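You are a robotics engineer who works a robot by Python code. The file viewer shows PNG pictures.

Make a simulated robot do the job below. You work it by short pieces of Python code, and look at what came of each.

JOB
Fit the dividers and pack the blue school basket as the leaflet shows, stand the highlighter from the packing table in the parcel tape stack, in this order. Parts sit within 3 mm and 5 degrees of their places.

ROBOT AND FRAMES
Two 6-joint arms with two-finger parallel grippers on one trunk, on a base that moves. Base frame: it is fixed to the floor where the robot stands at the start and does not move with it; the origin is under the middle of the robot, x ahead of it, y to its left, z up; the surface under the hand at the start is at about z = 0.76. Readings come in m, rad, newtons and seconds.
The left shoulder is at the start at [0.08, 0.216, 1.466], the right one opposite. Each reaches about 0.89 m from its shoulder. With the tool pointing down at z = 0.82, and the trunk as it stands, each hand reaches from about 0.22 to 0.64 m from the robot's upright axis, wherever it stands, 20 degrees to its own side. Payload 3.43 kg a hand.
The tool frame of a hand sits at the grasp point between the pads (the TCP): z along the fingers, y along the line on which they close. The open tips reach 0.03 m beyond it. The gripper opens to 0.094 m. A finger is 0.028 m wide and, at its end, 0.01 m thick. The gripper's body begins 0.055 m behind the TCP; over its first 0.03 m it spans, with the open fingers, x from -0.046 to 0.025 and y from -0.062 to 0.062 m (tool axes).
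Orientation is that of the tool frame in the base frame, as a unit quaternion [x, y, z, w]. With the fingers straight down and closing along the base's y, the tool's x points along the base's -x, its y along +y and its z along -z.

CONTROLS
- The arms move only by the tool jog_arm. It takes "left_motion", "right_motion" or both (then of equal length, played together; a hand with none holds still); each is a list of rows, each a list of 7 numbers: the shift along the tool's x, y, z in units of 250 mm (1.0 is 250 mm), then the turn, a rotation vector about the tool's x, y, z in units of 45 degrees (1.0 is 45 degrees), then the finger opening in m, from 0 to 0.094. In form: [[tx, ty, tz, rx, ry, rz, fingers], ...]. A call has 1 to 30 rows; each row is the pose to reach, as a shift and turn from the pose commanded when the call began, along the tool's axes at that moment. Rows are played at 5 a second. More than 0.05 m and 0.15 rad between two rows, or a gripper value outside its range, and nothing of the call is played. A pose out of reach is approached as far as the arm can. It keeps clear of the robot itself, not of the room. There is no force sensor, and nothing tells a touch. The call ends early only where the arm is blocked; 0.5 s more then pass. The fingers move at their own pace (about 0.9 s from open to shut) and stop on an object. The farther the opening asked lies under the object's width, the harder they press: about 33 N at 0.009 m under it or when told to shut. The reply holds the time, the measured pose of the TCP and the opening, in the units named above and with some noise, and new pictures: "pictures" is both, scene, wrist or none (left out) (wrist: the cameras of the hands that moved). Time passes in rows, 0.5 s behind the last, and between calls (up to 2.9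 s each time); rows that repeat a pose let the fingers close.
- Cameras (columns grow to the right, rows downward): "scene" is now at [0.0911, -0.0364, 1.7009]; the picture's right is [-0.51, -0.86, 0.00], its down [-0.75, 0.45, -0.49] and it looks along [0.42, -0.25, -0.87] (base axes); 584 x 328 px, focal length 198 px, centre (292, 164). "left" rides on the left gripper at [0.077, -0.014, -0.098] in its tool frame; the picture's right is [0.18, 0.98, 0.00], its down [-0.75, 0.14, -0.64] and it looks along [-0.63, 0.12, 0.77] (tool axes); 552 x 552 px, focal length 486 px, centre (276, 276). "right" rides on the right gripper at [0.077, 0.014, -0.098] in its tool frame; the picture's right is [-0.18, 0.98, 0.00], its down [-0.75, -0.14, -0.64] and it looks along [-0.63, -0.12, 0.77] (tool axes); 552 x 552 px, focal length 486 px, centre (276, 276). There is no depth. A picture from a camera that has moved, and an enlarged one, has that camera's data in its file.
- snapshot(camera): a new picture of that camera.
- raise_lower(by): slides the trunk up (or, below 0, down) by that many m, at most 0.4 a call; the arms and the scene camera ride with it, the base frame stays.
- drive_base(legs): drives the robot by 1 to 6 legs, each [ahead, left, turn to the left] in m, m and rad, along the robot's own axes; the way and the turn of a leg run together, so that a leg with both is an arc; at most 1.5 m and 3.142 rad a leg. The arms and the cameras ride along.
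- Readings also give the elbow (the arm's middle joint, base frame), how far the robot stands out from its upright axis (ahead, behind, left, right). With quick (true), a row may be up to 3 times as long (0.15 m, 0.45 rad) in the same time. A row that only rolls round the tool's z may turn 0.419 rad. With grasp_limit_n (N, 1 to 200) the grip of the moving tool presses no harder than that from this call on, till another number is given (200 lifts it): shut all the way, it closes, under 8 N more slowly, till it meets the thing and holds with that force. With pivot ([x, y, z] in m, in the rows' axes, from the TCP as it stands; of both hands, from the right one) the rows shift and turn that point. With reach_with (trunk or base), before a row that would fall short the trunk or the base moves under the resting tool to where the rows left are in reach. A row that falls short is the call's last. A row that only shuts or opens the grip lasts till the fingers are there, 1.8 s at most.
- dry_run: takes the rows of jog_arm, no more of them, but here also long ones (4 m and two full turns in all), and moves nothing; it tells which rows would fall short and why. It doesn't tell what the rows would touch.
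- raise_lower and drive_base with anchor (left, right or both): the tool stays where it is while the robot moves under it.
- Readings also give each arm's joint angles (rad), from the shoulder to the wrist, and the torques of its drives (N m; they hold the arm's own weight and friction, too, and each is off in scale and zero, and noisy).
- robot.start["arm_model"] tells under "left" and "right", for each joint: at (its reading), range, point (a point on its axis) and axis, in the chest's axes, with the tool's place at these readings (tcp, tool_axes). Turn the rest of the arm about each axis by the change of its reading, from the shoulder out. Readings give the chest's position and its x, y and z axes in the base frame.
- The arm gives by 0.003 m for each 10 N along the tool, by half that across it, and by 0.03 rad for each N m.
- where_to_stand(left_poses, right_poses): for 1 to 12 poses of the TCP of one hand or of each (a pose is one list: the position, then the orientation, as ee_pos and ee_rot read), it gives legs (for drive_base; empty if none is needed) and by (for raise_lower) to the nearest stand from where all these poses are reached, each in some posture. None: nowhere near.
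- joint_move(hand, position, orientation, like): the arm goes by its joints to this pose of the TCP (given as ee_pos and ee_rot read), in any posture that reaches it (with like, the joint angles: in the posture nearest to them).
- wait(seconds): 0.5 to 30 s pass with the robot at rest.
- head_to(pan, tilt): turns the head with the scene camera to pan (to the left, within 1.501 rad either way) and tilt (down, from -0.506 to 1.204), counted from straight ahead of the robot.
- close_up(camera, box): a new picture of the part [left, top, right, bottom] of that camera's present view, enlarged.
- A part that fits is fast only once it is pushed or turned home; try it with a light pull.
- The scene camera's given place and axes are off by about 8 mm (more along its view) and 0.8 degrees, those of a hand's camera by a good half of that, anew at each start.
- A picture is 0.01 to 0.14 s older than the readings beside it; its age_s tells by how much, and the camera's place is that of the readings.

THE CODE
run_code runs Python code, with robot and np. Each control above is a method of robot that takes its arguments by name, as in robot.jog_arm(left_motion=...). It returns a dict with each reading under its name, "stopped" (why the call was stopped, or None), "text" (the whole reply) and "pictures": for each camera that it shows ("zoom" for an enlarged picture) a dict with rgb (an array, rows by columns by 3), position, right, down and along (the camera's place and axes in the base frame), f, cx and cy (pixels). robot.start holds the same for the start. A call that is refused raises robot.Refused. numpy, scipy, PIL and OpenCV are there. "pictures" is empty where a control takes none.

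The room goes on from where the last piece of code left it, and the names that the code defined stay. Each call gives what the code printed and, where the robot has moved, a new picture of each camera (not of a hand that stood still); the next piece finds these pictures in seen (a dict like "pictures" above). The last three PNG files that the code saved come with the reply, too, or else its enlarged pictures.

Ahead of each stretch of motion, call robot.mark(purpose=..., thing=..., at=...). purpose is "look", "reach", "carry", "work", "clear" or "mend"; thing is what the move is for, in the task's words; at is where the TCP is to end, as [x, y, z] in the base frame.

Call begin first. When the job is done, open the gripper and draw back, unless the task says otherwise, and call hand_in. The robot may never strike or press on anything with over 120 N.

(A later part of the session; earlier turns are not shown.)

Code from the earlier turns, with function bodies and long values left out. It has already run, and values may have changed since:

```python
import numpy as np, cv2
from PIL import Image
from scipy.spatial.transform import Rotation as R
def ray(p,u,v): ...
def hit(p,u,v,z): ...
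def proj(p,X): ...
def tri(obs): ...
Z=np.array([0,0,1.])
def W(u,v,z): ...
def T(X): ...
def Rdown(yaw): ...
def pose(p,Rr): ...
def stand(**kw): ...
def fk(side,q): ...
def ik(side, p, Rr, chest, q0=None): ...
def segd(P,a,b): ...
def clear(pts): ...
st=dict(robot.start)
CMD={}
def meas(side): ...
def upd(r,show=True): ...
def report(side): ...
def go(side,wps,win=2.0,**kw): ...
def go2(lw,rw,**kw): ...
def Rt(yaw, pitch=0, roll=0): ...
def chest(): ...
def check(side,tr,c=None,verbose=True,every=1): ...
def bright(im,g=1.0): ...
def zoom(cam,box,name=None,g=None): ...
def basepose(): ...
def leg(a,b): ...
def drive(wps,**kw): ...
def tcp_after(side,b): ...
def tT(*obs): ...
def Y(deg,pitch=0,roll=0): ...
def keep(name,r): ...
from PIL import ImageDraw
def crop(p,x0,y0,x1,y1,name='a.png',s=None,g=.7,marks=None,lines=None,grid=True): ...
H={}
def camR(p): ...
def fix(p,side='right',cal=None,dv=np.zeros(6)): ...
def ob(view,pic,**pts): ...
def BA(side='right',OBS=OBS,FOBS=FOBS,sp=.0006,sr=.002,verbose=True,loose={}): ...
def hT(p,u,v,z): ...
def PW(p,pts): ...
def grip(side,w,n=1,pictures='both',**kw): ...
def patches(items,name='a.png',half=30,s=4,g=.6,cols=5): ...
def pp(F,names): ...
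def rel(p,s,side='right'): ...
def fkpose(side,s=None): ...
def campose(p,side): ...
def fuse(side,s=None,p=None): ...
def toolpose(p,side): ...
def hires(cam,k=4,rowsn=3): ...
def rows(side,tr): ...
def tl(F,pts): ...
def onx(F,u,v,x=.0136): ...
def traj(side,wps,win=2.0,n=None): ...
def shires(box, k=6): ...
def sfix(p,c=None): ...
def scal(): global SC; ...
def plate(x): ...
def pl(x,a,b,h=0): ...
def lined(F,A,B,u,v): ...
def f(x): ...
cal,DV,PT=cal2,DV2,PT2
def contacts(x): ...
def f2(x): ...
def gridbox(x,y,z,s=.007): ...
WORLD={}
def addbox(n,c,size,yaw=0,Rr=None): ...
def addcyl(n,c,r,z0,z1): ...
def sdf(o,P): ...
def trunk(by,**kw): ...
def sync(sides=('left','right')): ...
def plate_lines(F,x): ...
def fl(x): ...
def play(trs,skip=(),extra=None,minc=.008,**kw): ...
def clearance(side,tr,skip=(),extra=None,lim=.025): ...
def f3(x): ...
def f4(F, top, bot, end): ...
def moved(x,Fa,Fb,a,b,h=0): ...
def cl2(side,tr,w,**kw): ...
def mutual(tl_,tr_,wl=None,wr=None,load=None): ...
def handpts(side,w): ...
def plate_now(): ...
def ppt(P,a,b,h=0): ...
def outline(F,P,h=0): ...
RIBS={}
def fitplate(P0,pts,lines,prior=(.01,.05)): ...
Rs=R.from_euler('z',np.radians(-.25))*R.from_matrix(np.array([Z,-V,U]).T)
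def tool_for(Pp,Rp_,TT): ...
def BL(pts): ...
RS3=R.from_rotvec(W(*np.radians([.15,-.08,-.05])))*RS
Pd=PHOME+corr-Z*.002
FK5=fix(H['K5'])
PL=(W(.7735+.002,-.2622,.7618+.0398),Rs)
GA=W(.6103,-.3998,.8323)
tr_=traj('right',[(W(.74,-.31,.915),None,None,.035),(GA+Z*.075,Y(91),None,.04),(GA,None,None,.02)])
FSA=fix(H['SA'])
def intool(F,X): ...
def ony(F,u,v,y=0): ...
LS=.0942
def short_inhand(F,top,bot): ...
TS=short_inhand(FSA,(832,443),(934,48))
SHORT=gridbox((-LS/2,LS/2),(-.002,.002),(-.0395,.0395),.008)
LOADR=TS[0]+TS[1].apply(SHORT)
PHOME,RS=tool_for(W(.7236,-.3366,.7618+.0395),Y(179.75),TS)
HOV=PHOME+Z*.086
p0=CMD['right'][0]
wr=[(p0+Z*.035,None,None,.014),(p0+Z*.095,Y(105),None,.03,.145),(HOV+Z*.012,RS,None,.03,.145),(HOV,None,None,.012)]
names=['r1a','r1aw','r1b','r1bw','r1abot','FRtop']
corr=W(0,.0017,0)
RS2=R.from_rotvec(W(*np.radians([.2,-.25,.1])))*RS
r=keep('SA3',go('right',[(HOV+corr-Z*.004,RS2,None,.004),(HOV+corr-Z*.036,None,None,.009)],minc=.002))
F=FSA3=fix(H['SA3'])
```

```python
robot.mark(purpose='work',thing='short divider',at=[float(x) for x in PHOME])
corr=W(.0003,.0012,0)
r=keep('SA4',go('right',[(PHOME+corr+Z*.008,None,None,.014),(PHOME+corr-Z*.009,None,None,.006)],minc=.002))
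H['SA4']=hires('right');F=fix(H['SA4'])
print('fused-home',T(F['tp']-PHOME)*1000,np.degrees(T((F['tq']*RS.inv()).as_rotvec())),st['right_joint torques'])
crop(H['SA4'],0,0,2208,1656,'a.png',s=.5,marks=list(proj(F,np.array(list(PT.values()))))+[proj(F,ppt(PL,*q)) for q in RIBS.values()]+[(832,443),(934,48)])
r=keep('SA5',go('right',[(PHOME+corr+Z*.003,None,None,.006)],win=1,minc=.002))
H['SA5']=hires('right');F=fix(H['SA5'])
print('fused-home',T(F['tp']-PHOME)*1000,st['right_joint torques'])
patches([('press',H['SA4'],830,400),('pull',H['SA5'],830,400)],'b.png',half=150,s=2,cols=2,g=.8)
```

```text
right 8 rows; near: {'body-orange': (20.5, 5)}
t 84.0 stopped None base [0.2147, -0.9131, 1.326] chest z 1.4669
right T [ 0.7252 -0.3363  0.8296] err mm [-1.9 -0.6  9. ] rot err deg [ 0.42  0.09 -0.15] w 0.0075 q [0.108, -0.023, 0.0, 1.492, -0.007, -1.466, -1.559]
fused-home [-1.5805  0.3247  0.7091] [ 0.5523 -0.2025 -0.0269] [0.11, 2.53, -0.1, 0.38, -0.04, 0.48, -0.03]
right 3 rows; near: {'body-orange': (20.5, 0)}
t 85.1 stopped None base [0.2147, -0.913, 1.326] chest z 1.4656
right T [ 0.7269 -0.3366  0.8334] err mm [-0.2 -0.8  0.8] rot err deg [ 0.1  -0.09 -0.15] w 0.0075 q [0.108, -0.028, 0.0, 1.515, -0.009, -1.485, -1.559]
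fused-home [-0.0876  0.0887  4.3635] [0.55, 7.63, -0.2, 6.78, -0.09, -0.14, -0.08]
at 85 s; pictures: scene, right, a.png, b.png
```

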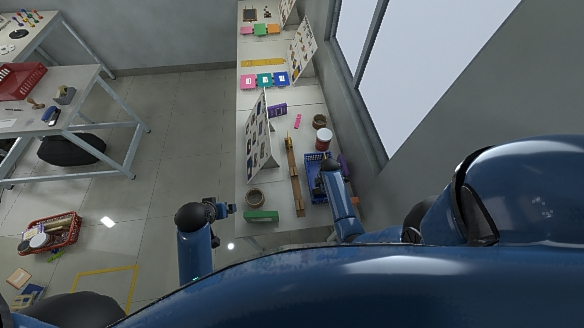

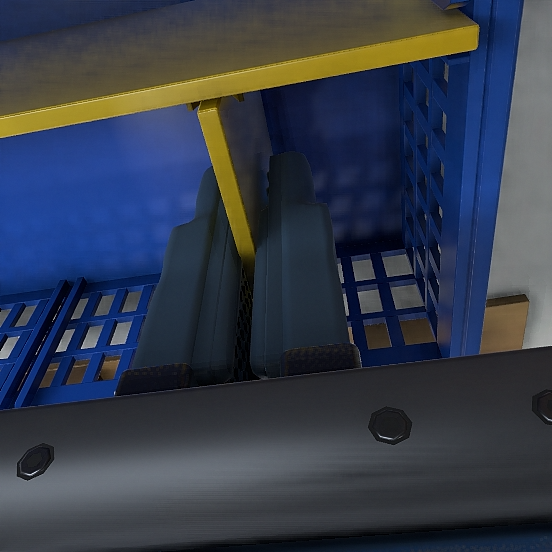

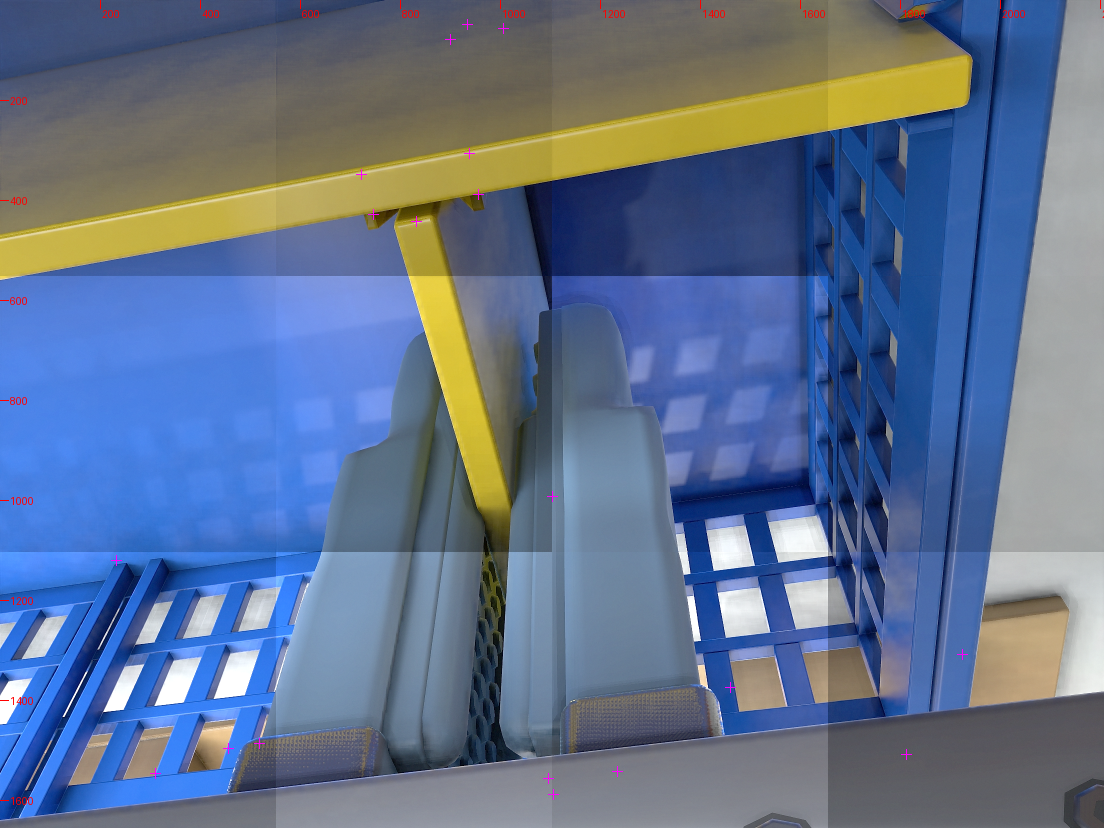

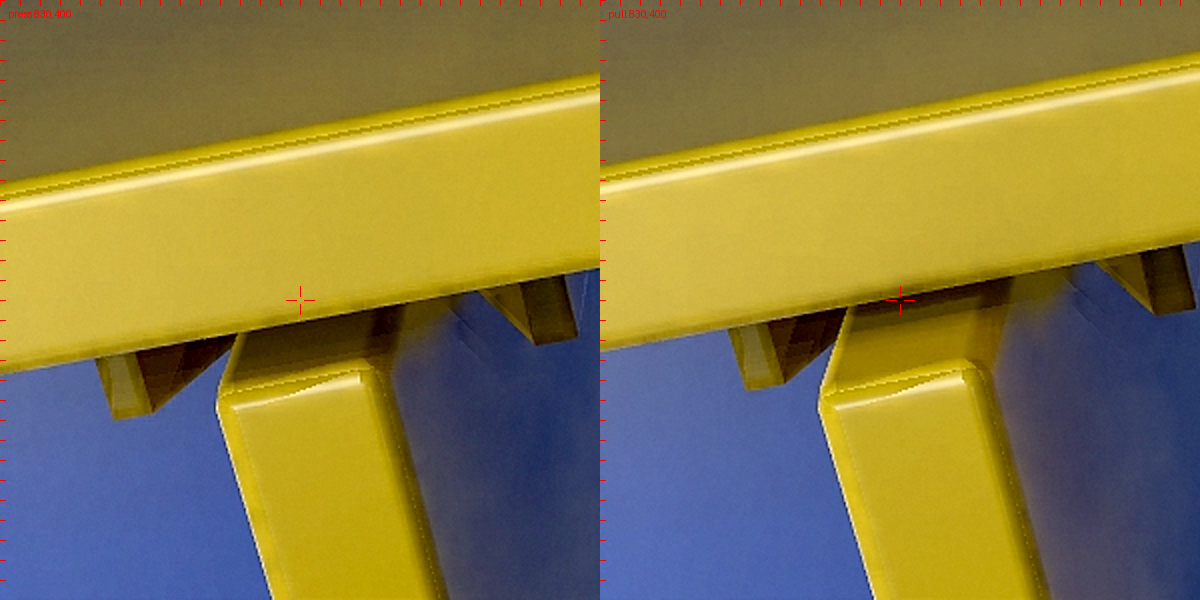

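```python
addbox('shortA',(.7236,-.3366,.802),(.094,.004,.08),-.25)
GB=W(.6029,-.030,.8313);RB=Y(91.2,20)
cc=chest();cc[2]=1.34
for nm,(p,q) in dict(mid=(W(.66,-.16,.915),Y(100,18)),pre=(GB+RB.apply([0,0,-.06]),RB),grasp=(GB,RB),lift=(GB+Z*.09,RB),hov=(W(.713,-.238,.916),Y(0,20)),home=(W(.713,-.238,.828),Y(0,20))).items():
    qq,e,pts=ik('right',p,q,cc,[0,.3,0,1.2,0,-1.3,0]);print(nm,qq.round(2),round(e,4),round(clear(pts),3))
Pd=PHOME+corr-Z*.002;q=CMD['right'][1]
r=play({'right':[(Pd+Z*.002,q,0.),(Pd,q,0.),(Pd,q,0.)]},skip=('shortA',),pictures=None)
robot.mark(purpose='clear',thing='short divider',at=[float(x) for x in PHOME+Z*.075])
r=play({'right':[(Pd,q,.02)]+[(Pd+Z*d,q,.02) for d in (.004,.016,.036,.058,.074)]},skip=('shortA',),pictures='wrist',minc=.004)
keep('SA6',r);H['SA6']=hires('right')
robot.mark(purpose='reach',thing='short divider',at=[float(x) for x in GB])
r=keep('SB0',go('right',[(W(.70,-.26,.925),Y(145,6),None,.035,.145),(W(.655,-.165,.92),Y(100,18),None,.035,.145)]))
H['SB0']=hires('right');F=fix(H['SB0'])
crop(H['SB0'],0,0,2208,1656,'a.png',s=.55,marks=[proj(F,W(*q)) for q in ((.6017,.0269,.8445),(.6036,-.0671,.8445))])
ZS=zoom('scene',[285,140,355,225],'c.png',.7)
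```

```text
mid [-0.01  0.34  0.    1.67  0.02 -1.69 -0.05] 0.0 0.16
pre [-0.1   0.66  0.    1.04 -0.07 -1.36  0.2 ] 0.0 0.096
grasp [-0.09  0.79  0.    0.63 -0.07 -1.07  0.21] 0.0 0.096
lift [-0.09  0.74  0.    1.   -0.06 -1.4   0.19] 0.0 0.099
hov [-0.07  0.3   0.    1.7  -0.39 -2.01  1.59] 0.0108 0.154
home [-0.07  0.26  0.    1.49 -0.35 -1.81  1.69] 0.0 0.135
right 3 rows; near: {'body-orange': (20.5, 0)}
t 85.8 stopped None base [0.2147, -0.913, 1.326] chest z 1.4658
right T [ 0.7267 -0.3354  0.8301] err mm [-0.4  0.4  2.5] rot err deg [ 0.08  0.03 -0.15] w 0.0075 q [0.11, -0.026, 0.0, 1.501, -0.007, -1.475, -1.56]
right 6 rows; near: {'body-orange': (20.5, 0), 'fing-bR': (22.7, 0)}
t 87.9 stopped None base [0.2147, -0.913, 1.326] chest z 1.4657
right T [ 0.726  -0.3379  0.9025] err mm [-1.  -2.2  0.9] rot err deg [ 0.08  0.03 -0.15] w 0.0196 q [0.108, -0.047, 0.0, 1.752, -0.007, -1.703, -1.56]
right 12 rows; near: {}
t 90.7 stopped None base [0.2147, -0.913, 1.326] chest z 1.4657
right T [ 0.6575 -0.1654  0.9206] err mm [ 2.5 -0.4  0.6] rot err deg [ 0.08 -0.08  0.26] w 0.0196 q [-0.019, 0.271, 0.0, 1.382, 0.012, -1.337, -0.044]
at 91 s; pictures: scene, right, a.png, c.png
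```

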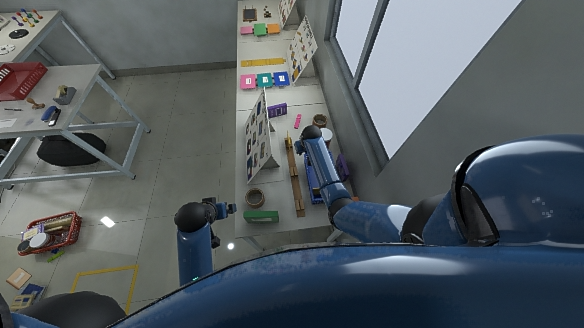

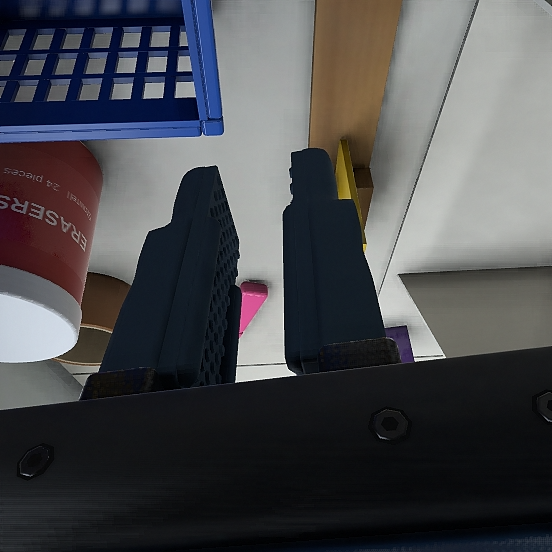

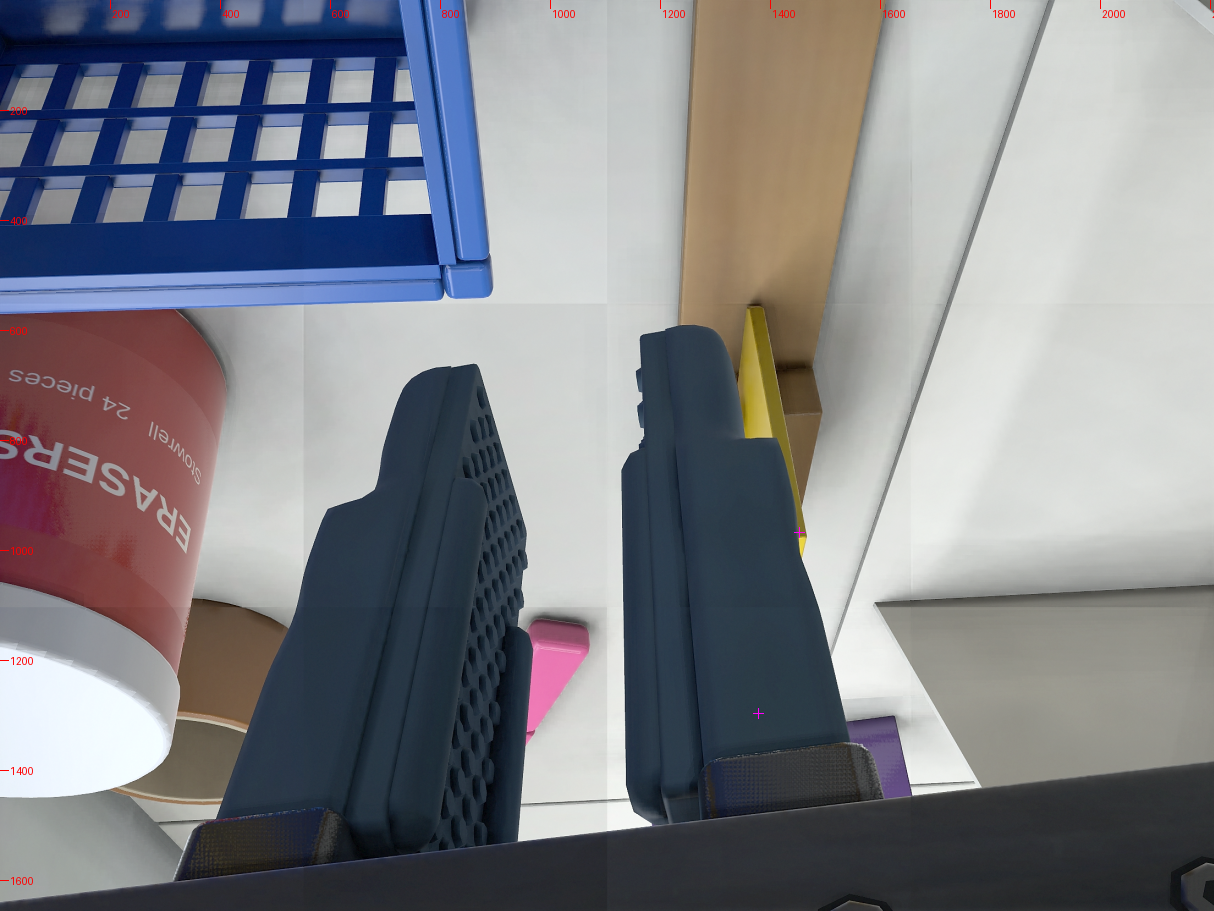

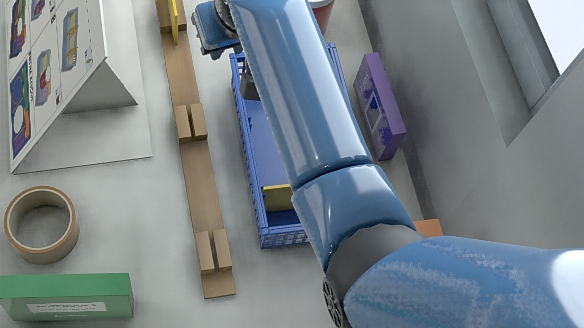

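```python
r=trunk(-.11,anchor='right');print(T(CMD['right'][0]),T(CMD['left'][0]))
tr_=traj('right',[(GB+RB.apply([0,0,-.065]),RB,None,.03),(GB,None,None,.018)])
check('right',tr_)
r=keep('SB',play({'right':tr_+[(GB,RB,0.)]*2},skip=('fing-shortB',)))
H['SB']=hires('right');FSB=fix(H['SB']);print(T(FSB['tp']),np.degrees(T((FSB['tq']*RB.inv()).as_rotvec())))
crop(H['SB'],500,0,1600,1300,'b.png',s=.7,marks=[proj(FSB,W(*q)) for q in ((.6036,-.0671,.8443),(.6036,-.0671,.7683))])
```

```text
t 92.8 stopped None base [0.2147, -0.913, 1.326] chest z 1.3574
[ 0.6557 -0.166   0.9216] [ 0.3003 -0.4485  0.9227]
right rows 10 ik err 0.0 mm, joint margin 0.36, arm axis-leaflet 0.096 qmin [-0.1   0.33  0.    0.49 -0.08 -1.65 -0.02] qmax [-0.03  0.82  0.    1.64  0.01 -0.98  0.22]
right 12 rows; near: {}
t 96.3 stopped None base [0.2147, -0.913, 1.326] chest z 1.3574
right T [ 0.6023 -0.0297  0.8291] err mm [-0.6  0.3 -2.2] rot err deg [-0.12  0.15  0.1 ] w 0.0075 q [-0.094, 0.834, 0.0, 0.473, -0.073, -0.967, 0.22]
[ 0.6028 -0.0297  0.8297] [-0.1441  0.1903  0.0307]
at 96 s; pictures: scene, right, left, b.png
```

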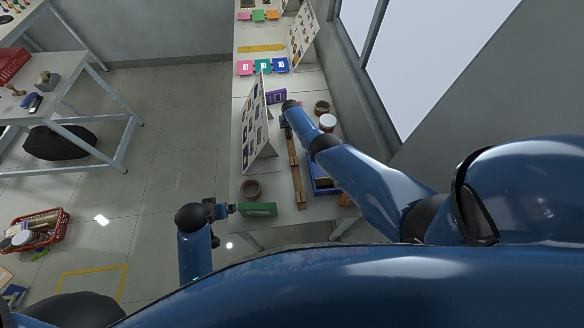

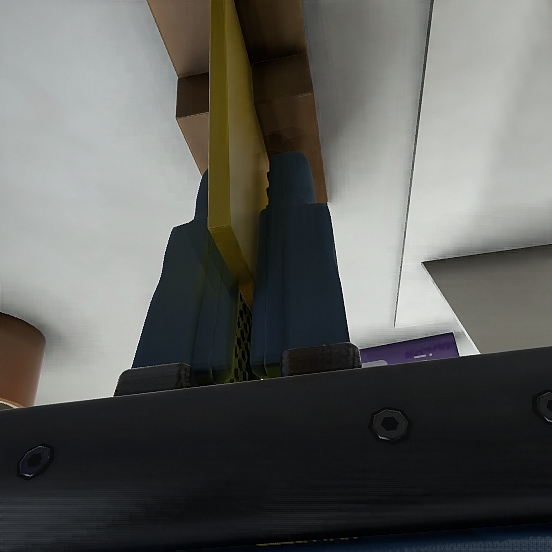

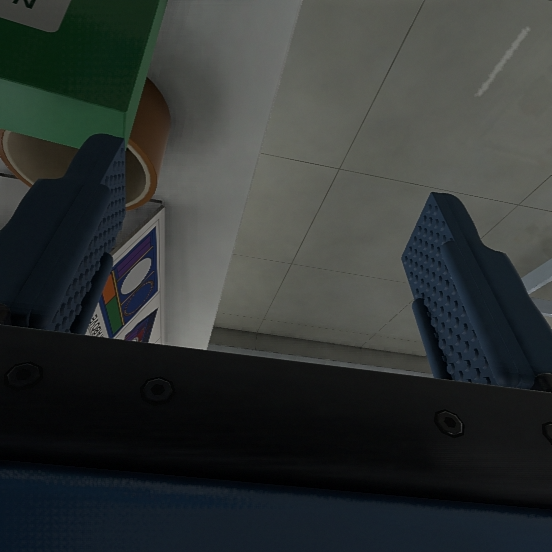

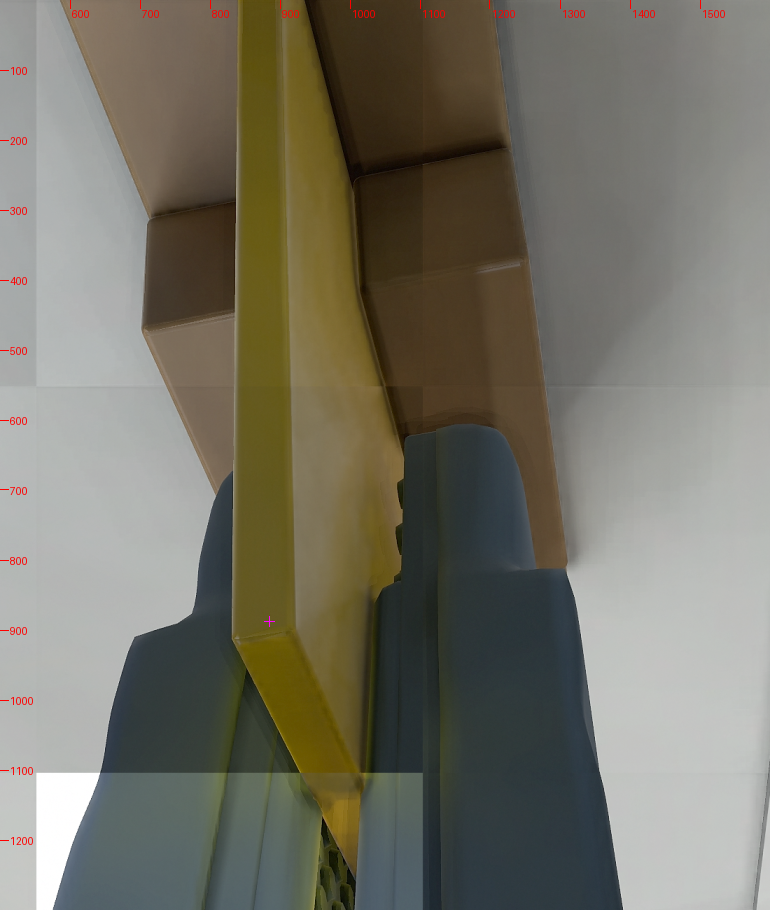

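```python
a1=intool(FSB,hit(FSB,879,905,.8443));a2=ony(FSB,879,905,-.00018)/1000;print(a1*1000,a2*1000,T(FSB['tp']+FSB['tq'].apply(a2)),'prior',intool(FSB,W(.6036,-.0671,.8443))*1000)
print('end edge',ony(FSB,871,0,-.0004),T(FSB['tp']+FSB['tq'].apply(ony(FSB,871,0,-.0004)/1000)))
a=(a1+a2+intool(FSB,W(.6036,-.0667,.8447)))/3
up=FSB['tq'].inv().apply(Z);ya=np.array([0,1.,0]);ya-=up*(ya@up);ya/=np.linalg.norm(ya);al=np.cross(ya,-up)
c=a-al*LS/2-up*.0395;c[1]=-.0003;TS=(c,R.from_matrix(np.array([al,ya,-up]).T));print(c*1000,np.degrees(TS[1].as_rotvec()))
LOADR=TS[0]+TS[1].apply(SHORT)
PHOME,RS=tool_for(W(.7240,-.2384,.7618+.0395),Y(-.25),TS);print(T(PHOME))
HOV=PHOME+Z*.086
p0,q0=CMD['right']
b=clearance('right',[(p0+Z*d,q0,.0075) for d in np.linspace(0,.11,8)],skip=('shortB','load-hbase','load-table'),extra=LOADR)
assert b>.01
robot.mark(purpose='carry',thing='short divider',at=[float(x) for x in PHOME])
r=trunk(.11);print(T(CMD['right'][0]),st['right_width'])
del WORLD['shortB']
wr=[(W(.66,-.14,.94),Y(48,20),None,.03,.145),(HOV+Z*.014,RS,None,.03,.145),(HOV,None,None,.012)]
r=keep('SB2',go('right',wr,extra=LOADR,minc=.004))
H['SB2']=hires('right');F=FSB2=fix(H['SB2'])
print('fused-cmd',T(F['tp']-HOV)*1000,np.degrees(T((F['tq']*RS.inv()).as_rotvec())))
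crop(H['SB2'],0,0,2208,1656,'a.png',s=.55,marks=list(proj(F,np.array(list(PT.values()))))+[proj(F,ppt(PL,*q)) for q in RIBS.values()]+[(879,905)])
ZS=zoom('scene',[295,145,350,210],'b.png',.7)
```

```text
[ 29.1922  -0.504  -26.0766] [ 29.9836  -0.18   -27.3127] [ 0.6038 -0.0672  0.8452] prior [ 30.2141   0.0403 -26.4438]
end edge [52.6452 -0.4    35.3662] [ 0.6038 -0.0672  0.7785]
[-1.2538 -0.3    26.4603] [ 0.1914 19.8599 -0.0335]
[ 0.7138 -0.2381  0.8258]
right 8 rows; near: {}
t 98.2 stopped None base [0.2147, -0.913, 1.326] chest z 1.4652
[ 0.6034 -0.0294  0.9386] 0.0075
right 15 rows; near: {'load-long': (5.8, 14), 'load-bfront': (13.3, 14), 'body-leaflet': (24.0, 7)}
t 101.4 stopped None base [0.2147, -0.913, 1.326] chest z 1.4652
right T [ 0.7128 -0.2377  0.9115] err mm [-1.   0.4 -0.3] rot err deg [ 0.01 -0.25 -0.13] w 0.0075 q [-0.077, 0.257, 0.0, 1.37, -0.346, -1.691, 1.742]
fused-cmd [-0.6395 -0.1525  0.5673] [-0.0478 -0.2515 -0.2776]
at 101 s; pictures: scene, right, left, a.png, b.png
```

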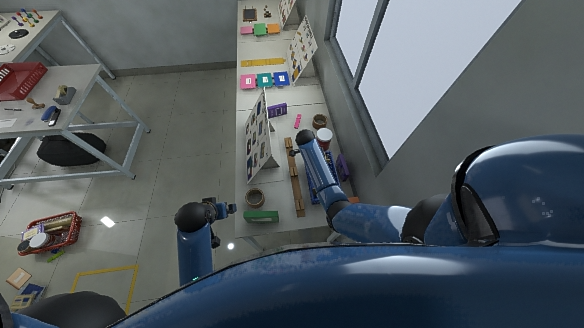

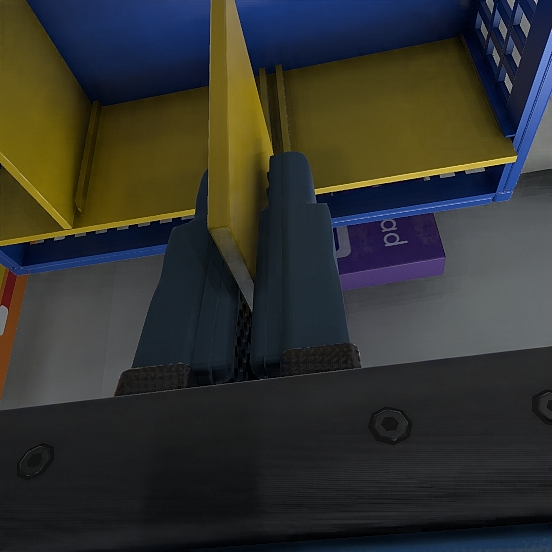

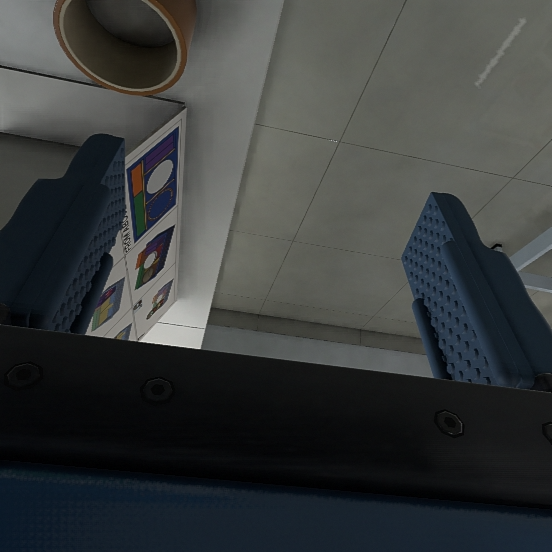

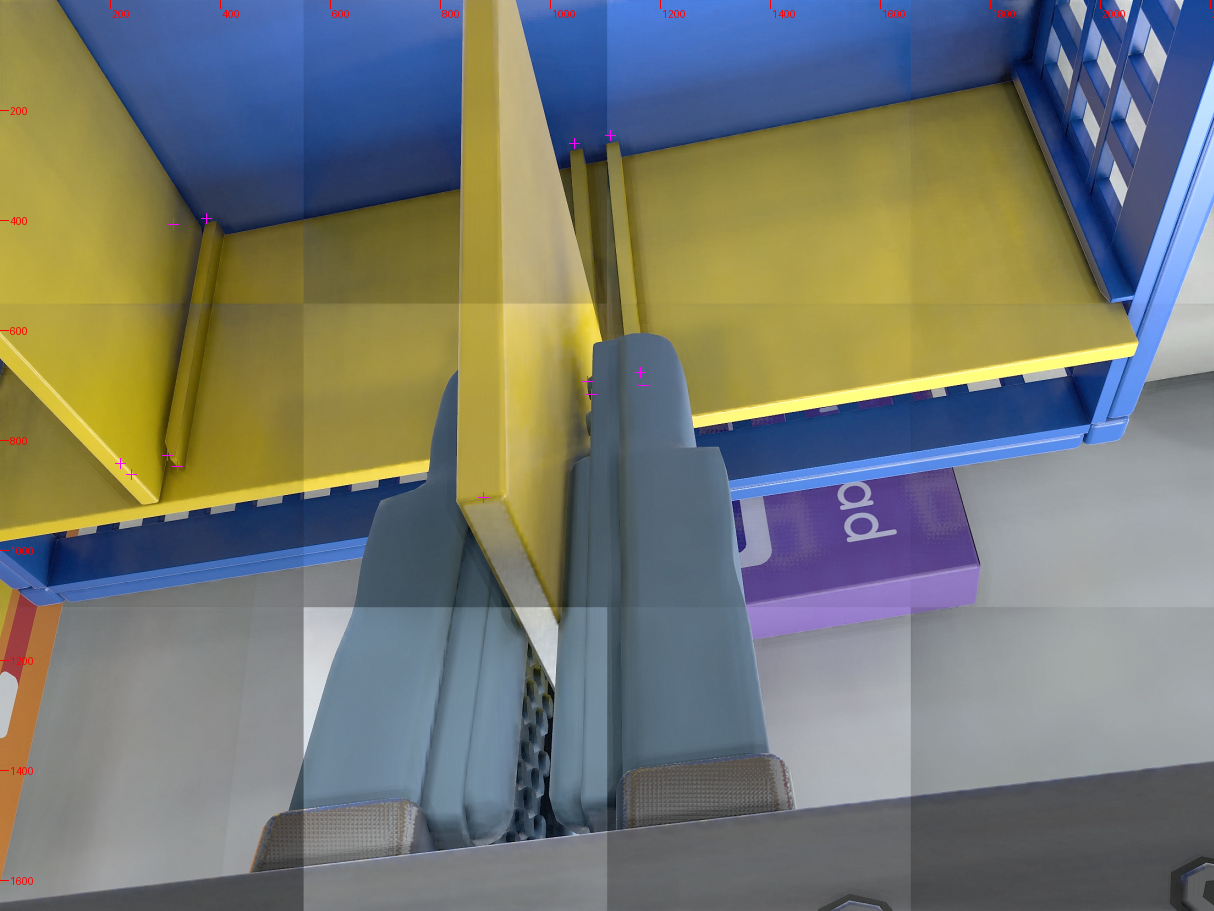

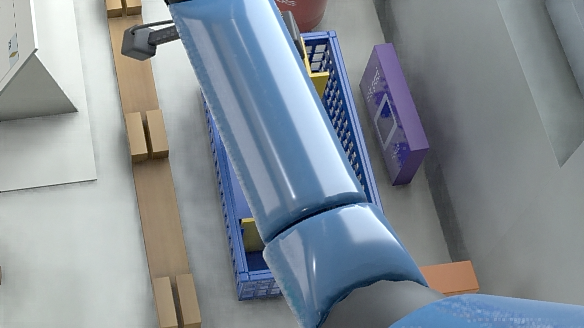

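```python
corr=W(.0011,.0005,0);RS2=R.from_rotvec(W(*np.radians([0,.15,.2])))*RS
r=keep('SB3',go('right',[(HOV+corr-Z*.004,RS2,None,.004),(HOV+corr-Z*.036,None,None,.009)],minc=.002))
H['SB3']=hires('right');F=FSB3=fix(H['SB3'])
print('fused-hov',T(F['tp']-HOV)*1000,np.degrees(T((F['tq']*RS.inv()).as_rotvec())),st['right_joint torques'])
crop(H['SB3'],0,0,2208,1656,'a.png',s=.55,marks=list(proj(F,np.array(list(PT.values()))))+[proj(F,ppt(PL,*q)) for q in RIBS.values()]+[(879,905)])
```

```text
right 7 rows; near: {}
t 103.2 stopped None base [0.2147, -0.913, 1.326] chest z 1.4652
right T [ 0.7133 -0.2374  0.8749] err mm [-1.6  0.2 -0.9] rot err deg [-0.1   0.17 -0.32] w 0.0075 q [-0.072, 0.269, 0.0, 1.237, -0.335, -1.574, 1.775]
fused-hov [ -0.219   -0.1985 -36.6569] [-0.1641  0.2815 -0.169 ] [0.24, 14.1, -0.2, 6.69, -0.34, -0.01, 0.01]
at 103 s; pictures: scene, right, a.png
```

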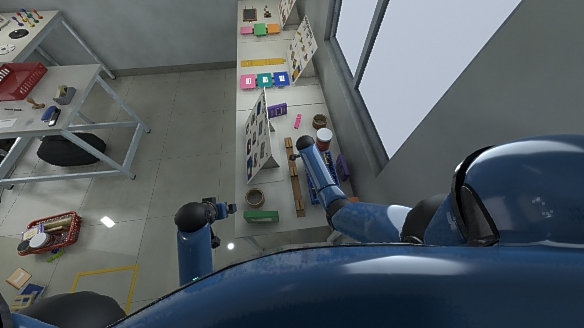

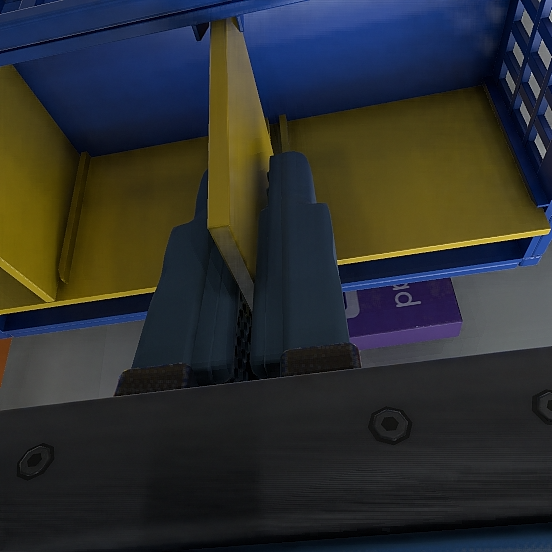

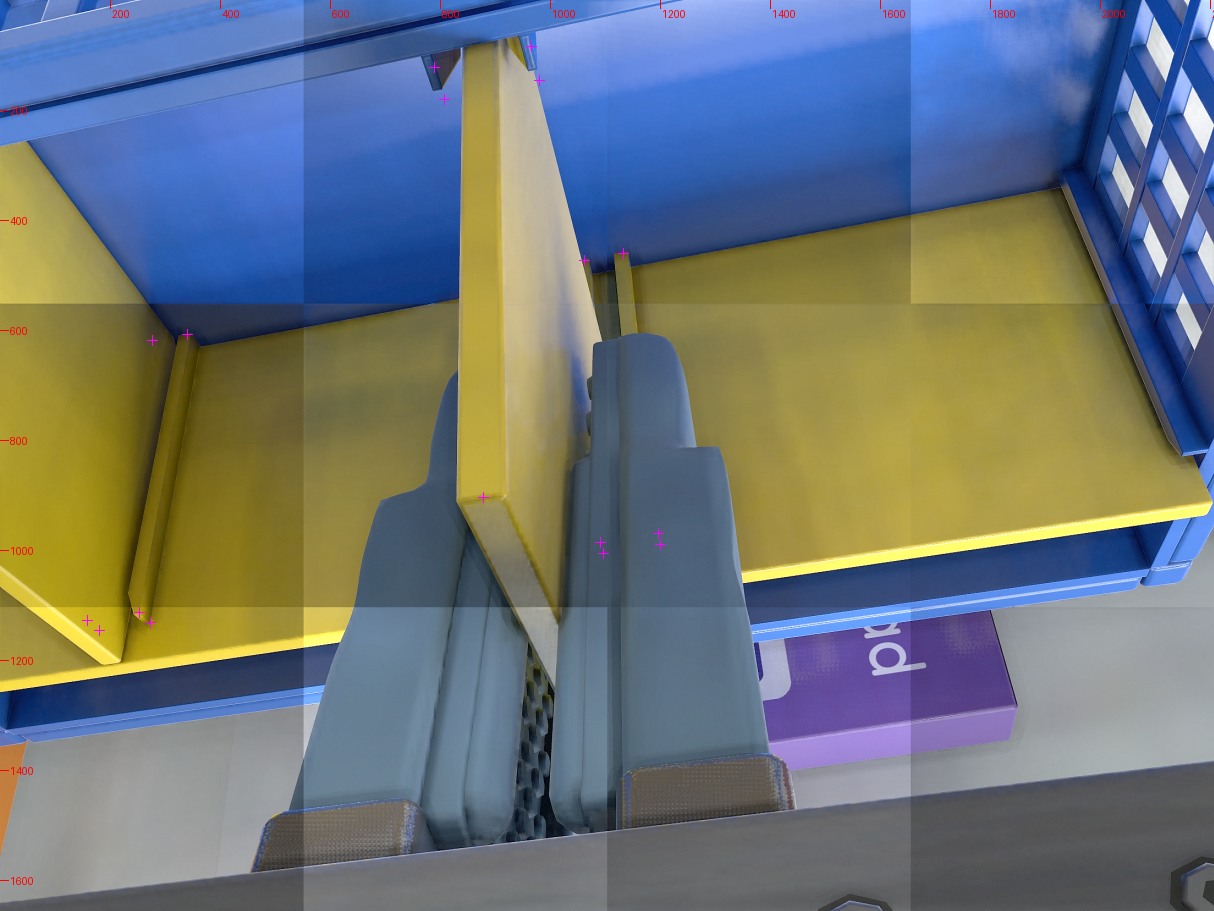

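```python
robot.mark(purpose='work',thing='short divider',at=[float(x) for x in PHOME])
corr=W(.0008,.0005,0)
r=keep('SB4',go('right',[(PHOME+corr+Z*.008,None,None,.014),(PHOME+corr-Z*.008,None,None,.006)],minc=.002))
H['SB4']=hires('right');F=fix(H['SB4'])
print('fused-home',T(F['tp']-PHOME)*1000,np.degrees(T((F['tq']*RS.inv()).as_rotvec())),st['right_joint torques'])
crop(H['SB4'],0,0,2208,1656,'a.png',s=.5,marks=list(proj(F,np.array(list(PT.values()))))+[proj(F,ppt(PL,*q)) for q in RIBS.values()]+[(879,905)])
```

```text
right 8 rows; near: {'fing-bfront': (16.4, 7)}
t 105.0 stopped None base [0.2147, -0.9131, 1.324] chest z 1.465
right T [ 0.712  -0.2377  0.8249] err mm [-2.7 -0.1  7.1] rot err deg [ 0.18 -0.01 -0.39] w 0.0075 q [-0.073, 0.323, 0.0, 0.993, -0.344, -1.393, 1.843]
fused-home [-1.2706 -0.5571  0.1873] [ 0.2129  0.1118 -0.2545] [0.65, 7.64, -0.14, 2.28, 0.66, 0.66, -0.03]
at 105 s; pictures: scene, right, a.png
```

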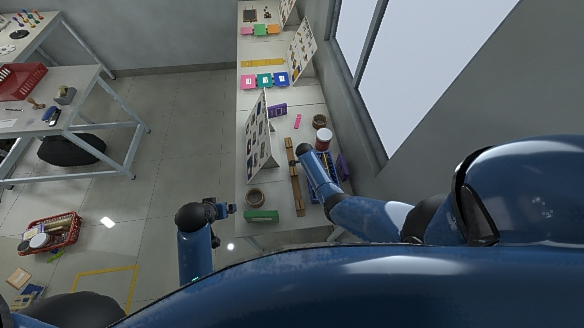

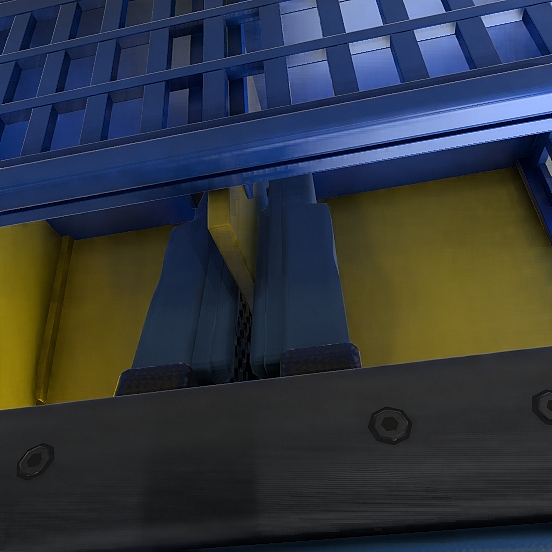

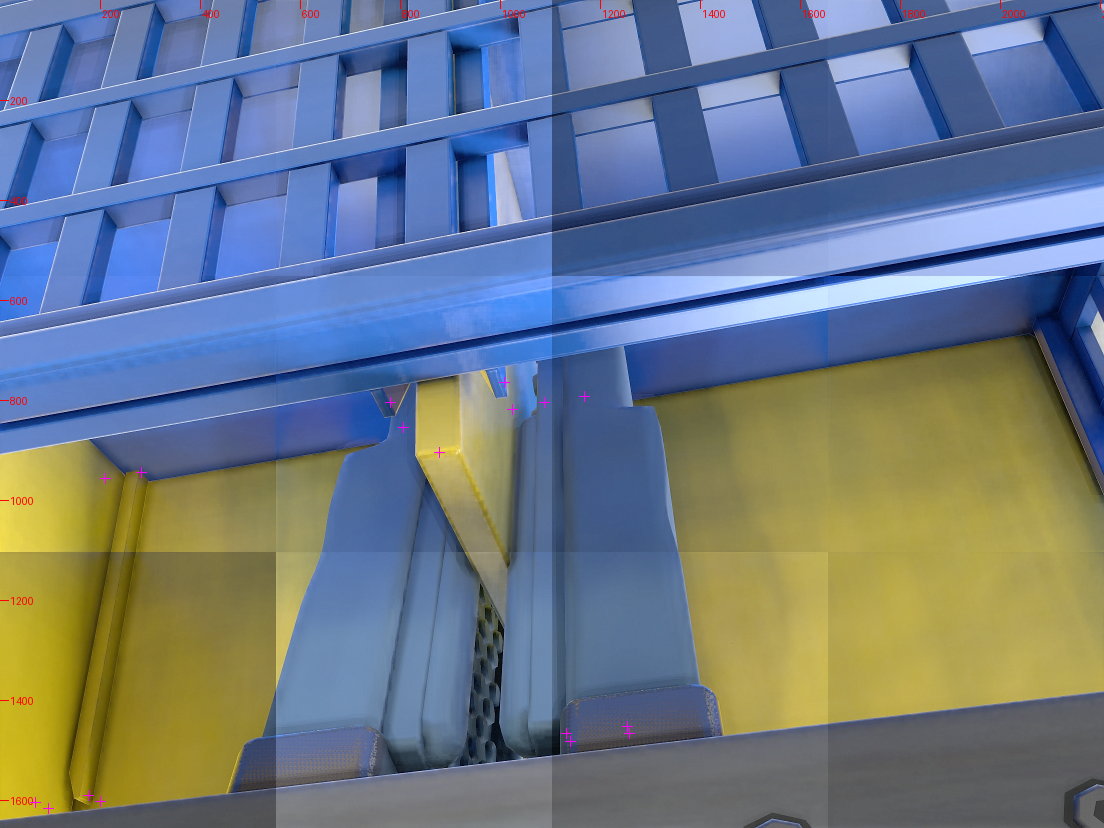

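```python
ZLf=zoom('left',[105,105,215,255],'a.png',.7)
print({a:b for a,b in ZLf.items() if a!='rgb'})
import glob;print(sorted(glob.glob('*.png'))[:12])
im=np.array(Image.open('007_zoom.png').convert('RGB'));Image.fromarray(cv2.resize(bright(im[130:320,280:560],.7),None,fx=4,fy=4,interpolation=cv2.INTER_CUBIC)).save('b.png')
Image.fromarray(cv2.resize(bright(im[90:320,60:280],.7),None,fx=4,fy=4,interpolation=cv2.INTER_CUBIC)).save('c.png')
```

```text
{'position': array([ 0.1013, -0.6351,  1.0934]), 'right': array([-0.9857,  0.155 , -0.0654]), 'down': array([0.0175, 0.481 , 0.8765]), 'along': array([ 0.1672,  0.8629, -0.4769]), 'f': 1787.6, 'cx': 702.9, 'cy': 629.3, 'age_s': 0.123}
['a.png', 'b.png', 'c.png', 'zl1.png', 'zr1.png']
Traceback (most recent call last):
  File "code83", line 5, in <module>
    im=np.array(Image.open('007_zoom.png').convert('RGB'));Image.fromarray(cv2.resize(bright(im[130:320,280:560],.7),None,fx=4,fy=4,interpolation=cv2.INTER_CUBIC)).save('b.png')
                ~~~~~~~~~~^^^^^^^^^^^^^^^^
FileNotFoundError: [Errno 2] No such file or directory: '007_zoom.png'
at 105 s; pictures: a.png
```

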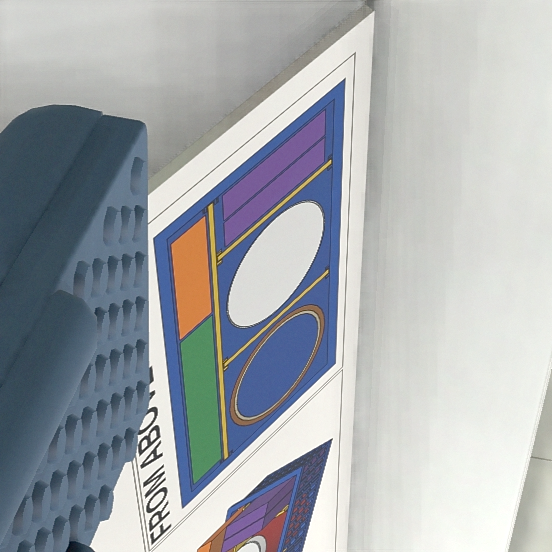

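```python
def mosaic(cam,x0,y0,nx,ny,k=6):
    s=552/k;out=np.zeros((552*ny,552*nx,3),np.uint8);p0=None
    for j in range(ny):
        for i in range(nx):
            p=robot.close_up(camera=cam,box=[x0+i*s,y0+j*s,x0+(i+1)*s,y0+(j+1)*s])['pictures']['zoom']
            if p0 is None: p0=dict(p)
            out[j*552:(j+1)*552,i*552:(i+1)*552]=p['rgb']
    p0['rgb']=out;p0['fused']=fuse(cam,st,p0);return p0
ML=mosaic('left',108,115,1,2)
cv=lambda q: (np.array(q)-[ZLf['cx'],ZLf['cy']])*ML['f']/ZLf['f']+[ML['cx'],ML['cy']]
cs=[cv(q) for q in ((182,508),(154,238),(345,78),(336,364))]
patches([(str(i),ML,*q) for i,q in enumerate(cs)],'a.png',half=15,s=8,cols=4);print(np.round(cs,1))
Wd,Hd=259.5,144.5;sc=4.4
def rect(img,cs,name,pad=6):
    Hm=cv2.getPerspectiveTransform(np.float32(cs)-.5,np.float32([[pad,pad],[pad+Wd,pad],[pad+Wd,pad+Hd],[pad,pad+Hd]])*sc-.5)
    o=cv2.warpPerspective(bright(img,.7),Hm,(int((Wd+2*pad)*sc),int((Hd+2*pad)*sc)),flags=cv2.INTER_CUBIC);I=Image.fromarray(o);d=ImageDraw.Draw(I)
    for x in range(0,260,10): d.line([((pad+7.5+x)*sc,0),((pad+7.5+x)*sc,10)],fill=(255,0,0));d.text(((pad+7.5+x)*sc+2,10),str(x),fill=(255,0,0))
    for y in range(0,140,10): d.line([(0,(pad+Hd-7.5-y)*sc),(10,(pad+Hd-7.5-y)*sc)],fill=(255,0,0));d.text((11,(pad+Hd-7.5-y)*sc-5),str(y),fill=(255,0,0))
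    I.save(name)
rect(ML['rgb'],cs,'b.png')
```

```text
[[158.7 768.2]
 [113.1 328. ]
 [424.5  67.2]
 [409.8 533.5]]
at 105 s; pictures: a.png, b.png
```

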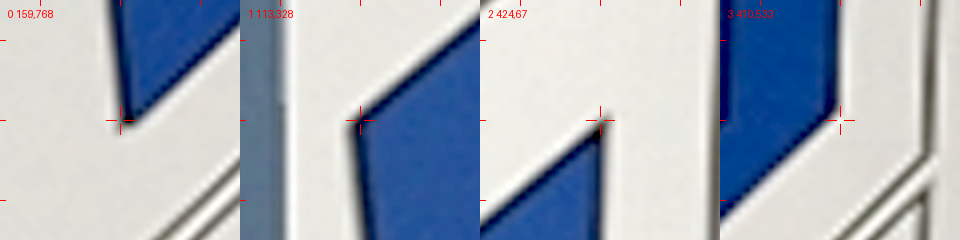

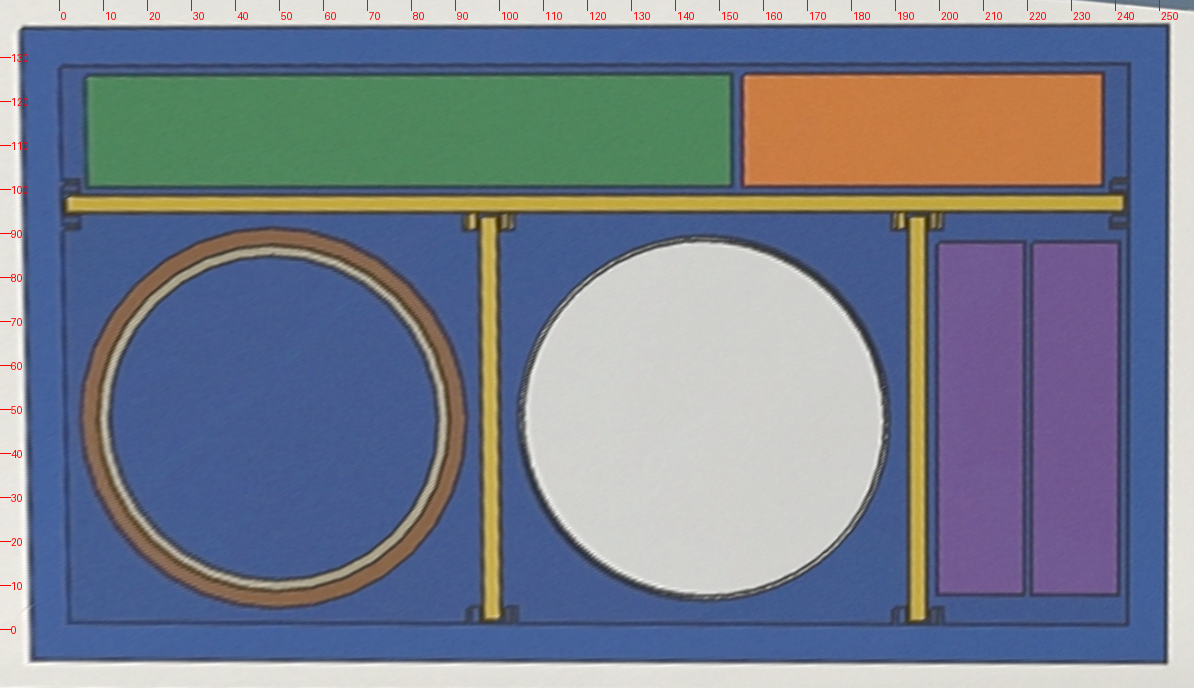

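```python
addbox('shortB',(.724,-.2384,.802),(.094,.004,.08),-.25)
Pd=PHOME+corr-Z*.0015;q=CMD['right'][1]
robot.mark(purpose='clear',thing='short divider',at=[float(x) for x in PHOME+Z*.085])
r=play({'right':[(Pd-Z*.002,q,0.),(Pd,q,0.),(Pd,q,.022)]+[(Pd+Z*d,q,.022) for d in (.004,.016,.038,.064,.085,.092)]},skip=('shortB',),minc=.004)
keep('SB5',r);H['SB5']=hires('right');F=fix(H['SB5'])
crop(H['SB5'],0,0,2208,1656,'a.png',s=.55,marks=list(proj(F,np.array(list(PT.values()))))+[proj(F,ppt(PL,*q)) for q in RIBS.values()])
SI=shires([238,84,432,246]);crop(SI,0,0,1168,984,'b.png',s=1,g=.8)
```

```text
right 9 rows; near: {'fing-bfront': (17.8, 0)}
t 107.5 stopped None base [0.2147, -0.913, 1.326] chest z 1.4656
right T [ 0.7119 -0.2384  0.9175] err mm [-2.7 -0.7  1.2] rot err deg [-0.04 -0.05 -0.43] w 0.0214 q [-0.075, 0.253, 0.0, 1.391, -0.342, -1.703, 1.735]
at 107 s; pictures: scene, right, a.png, b.png
```

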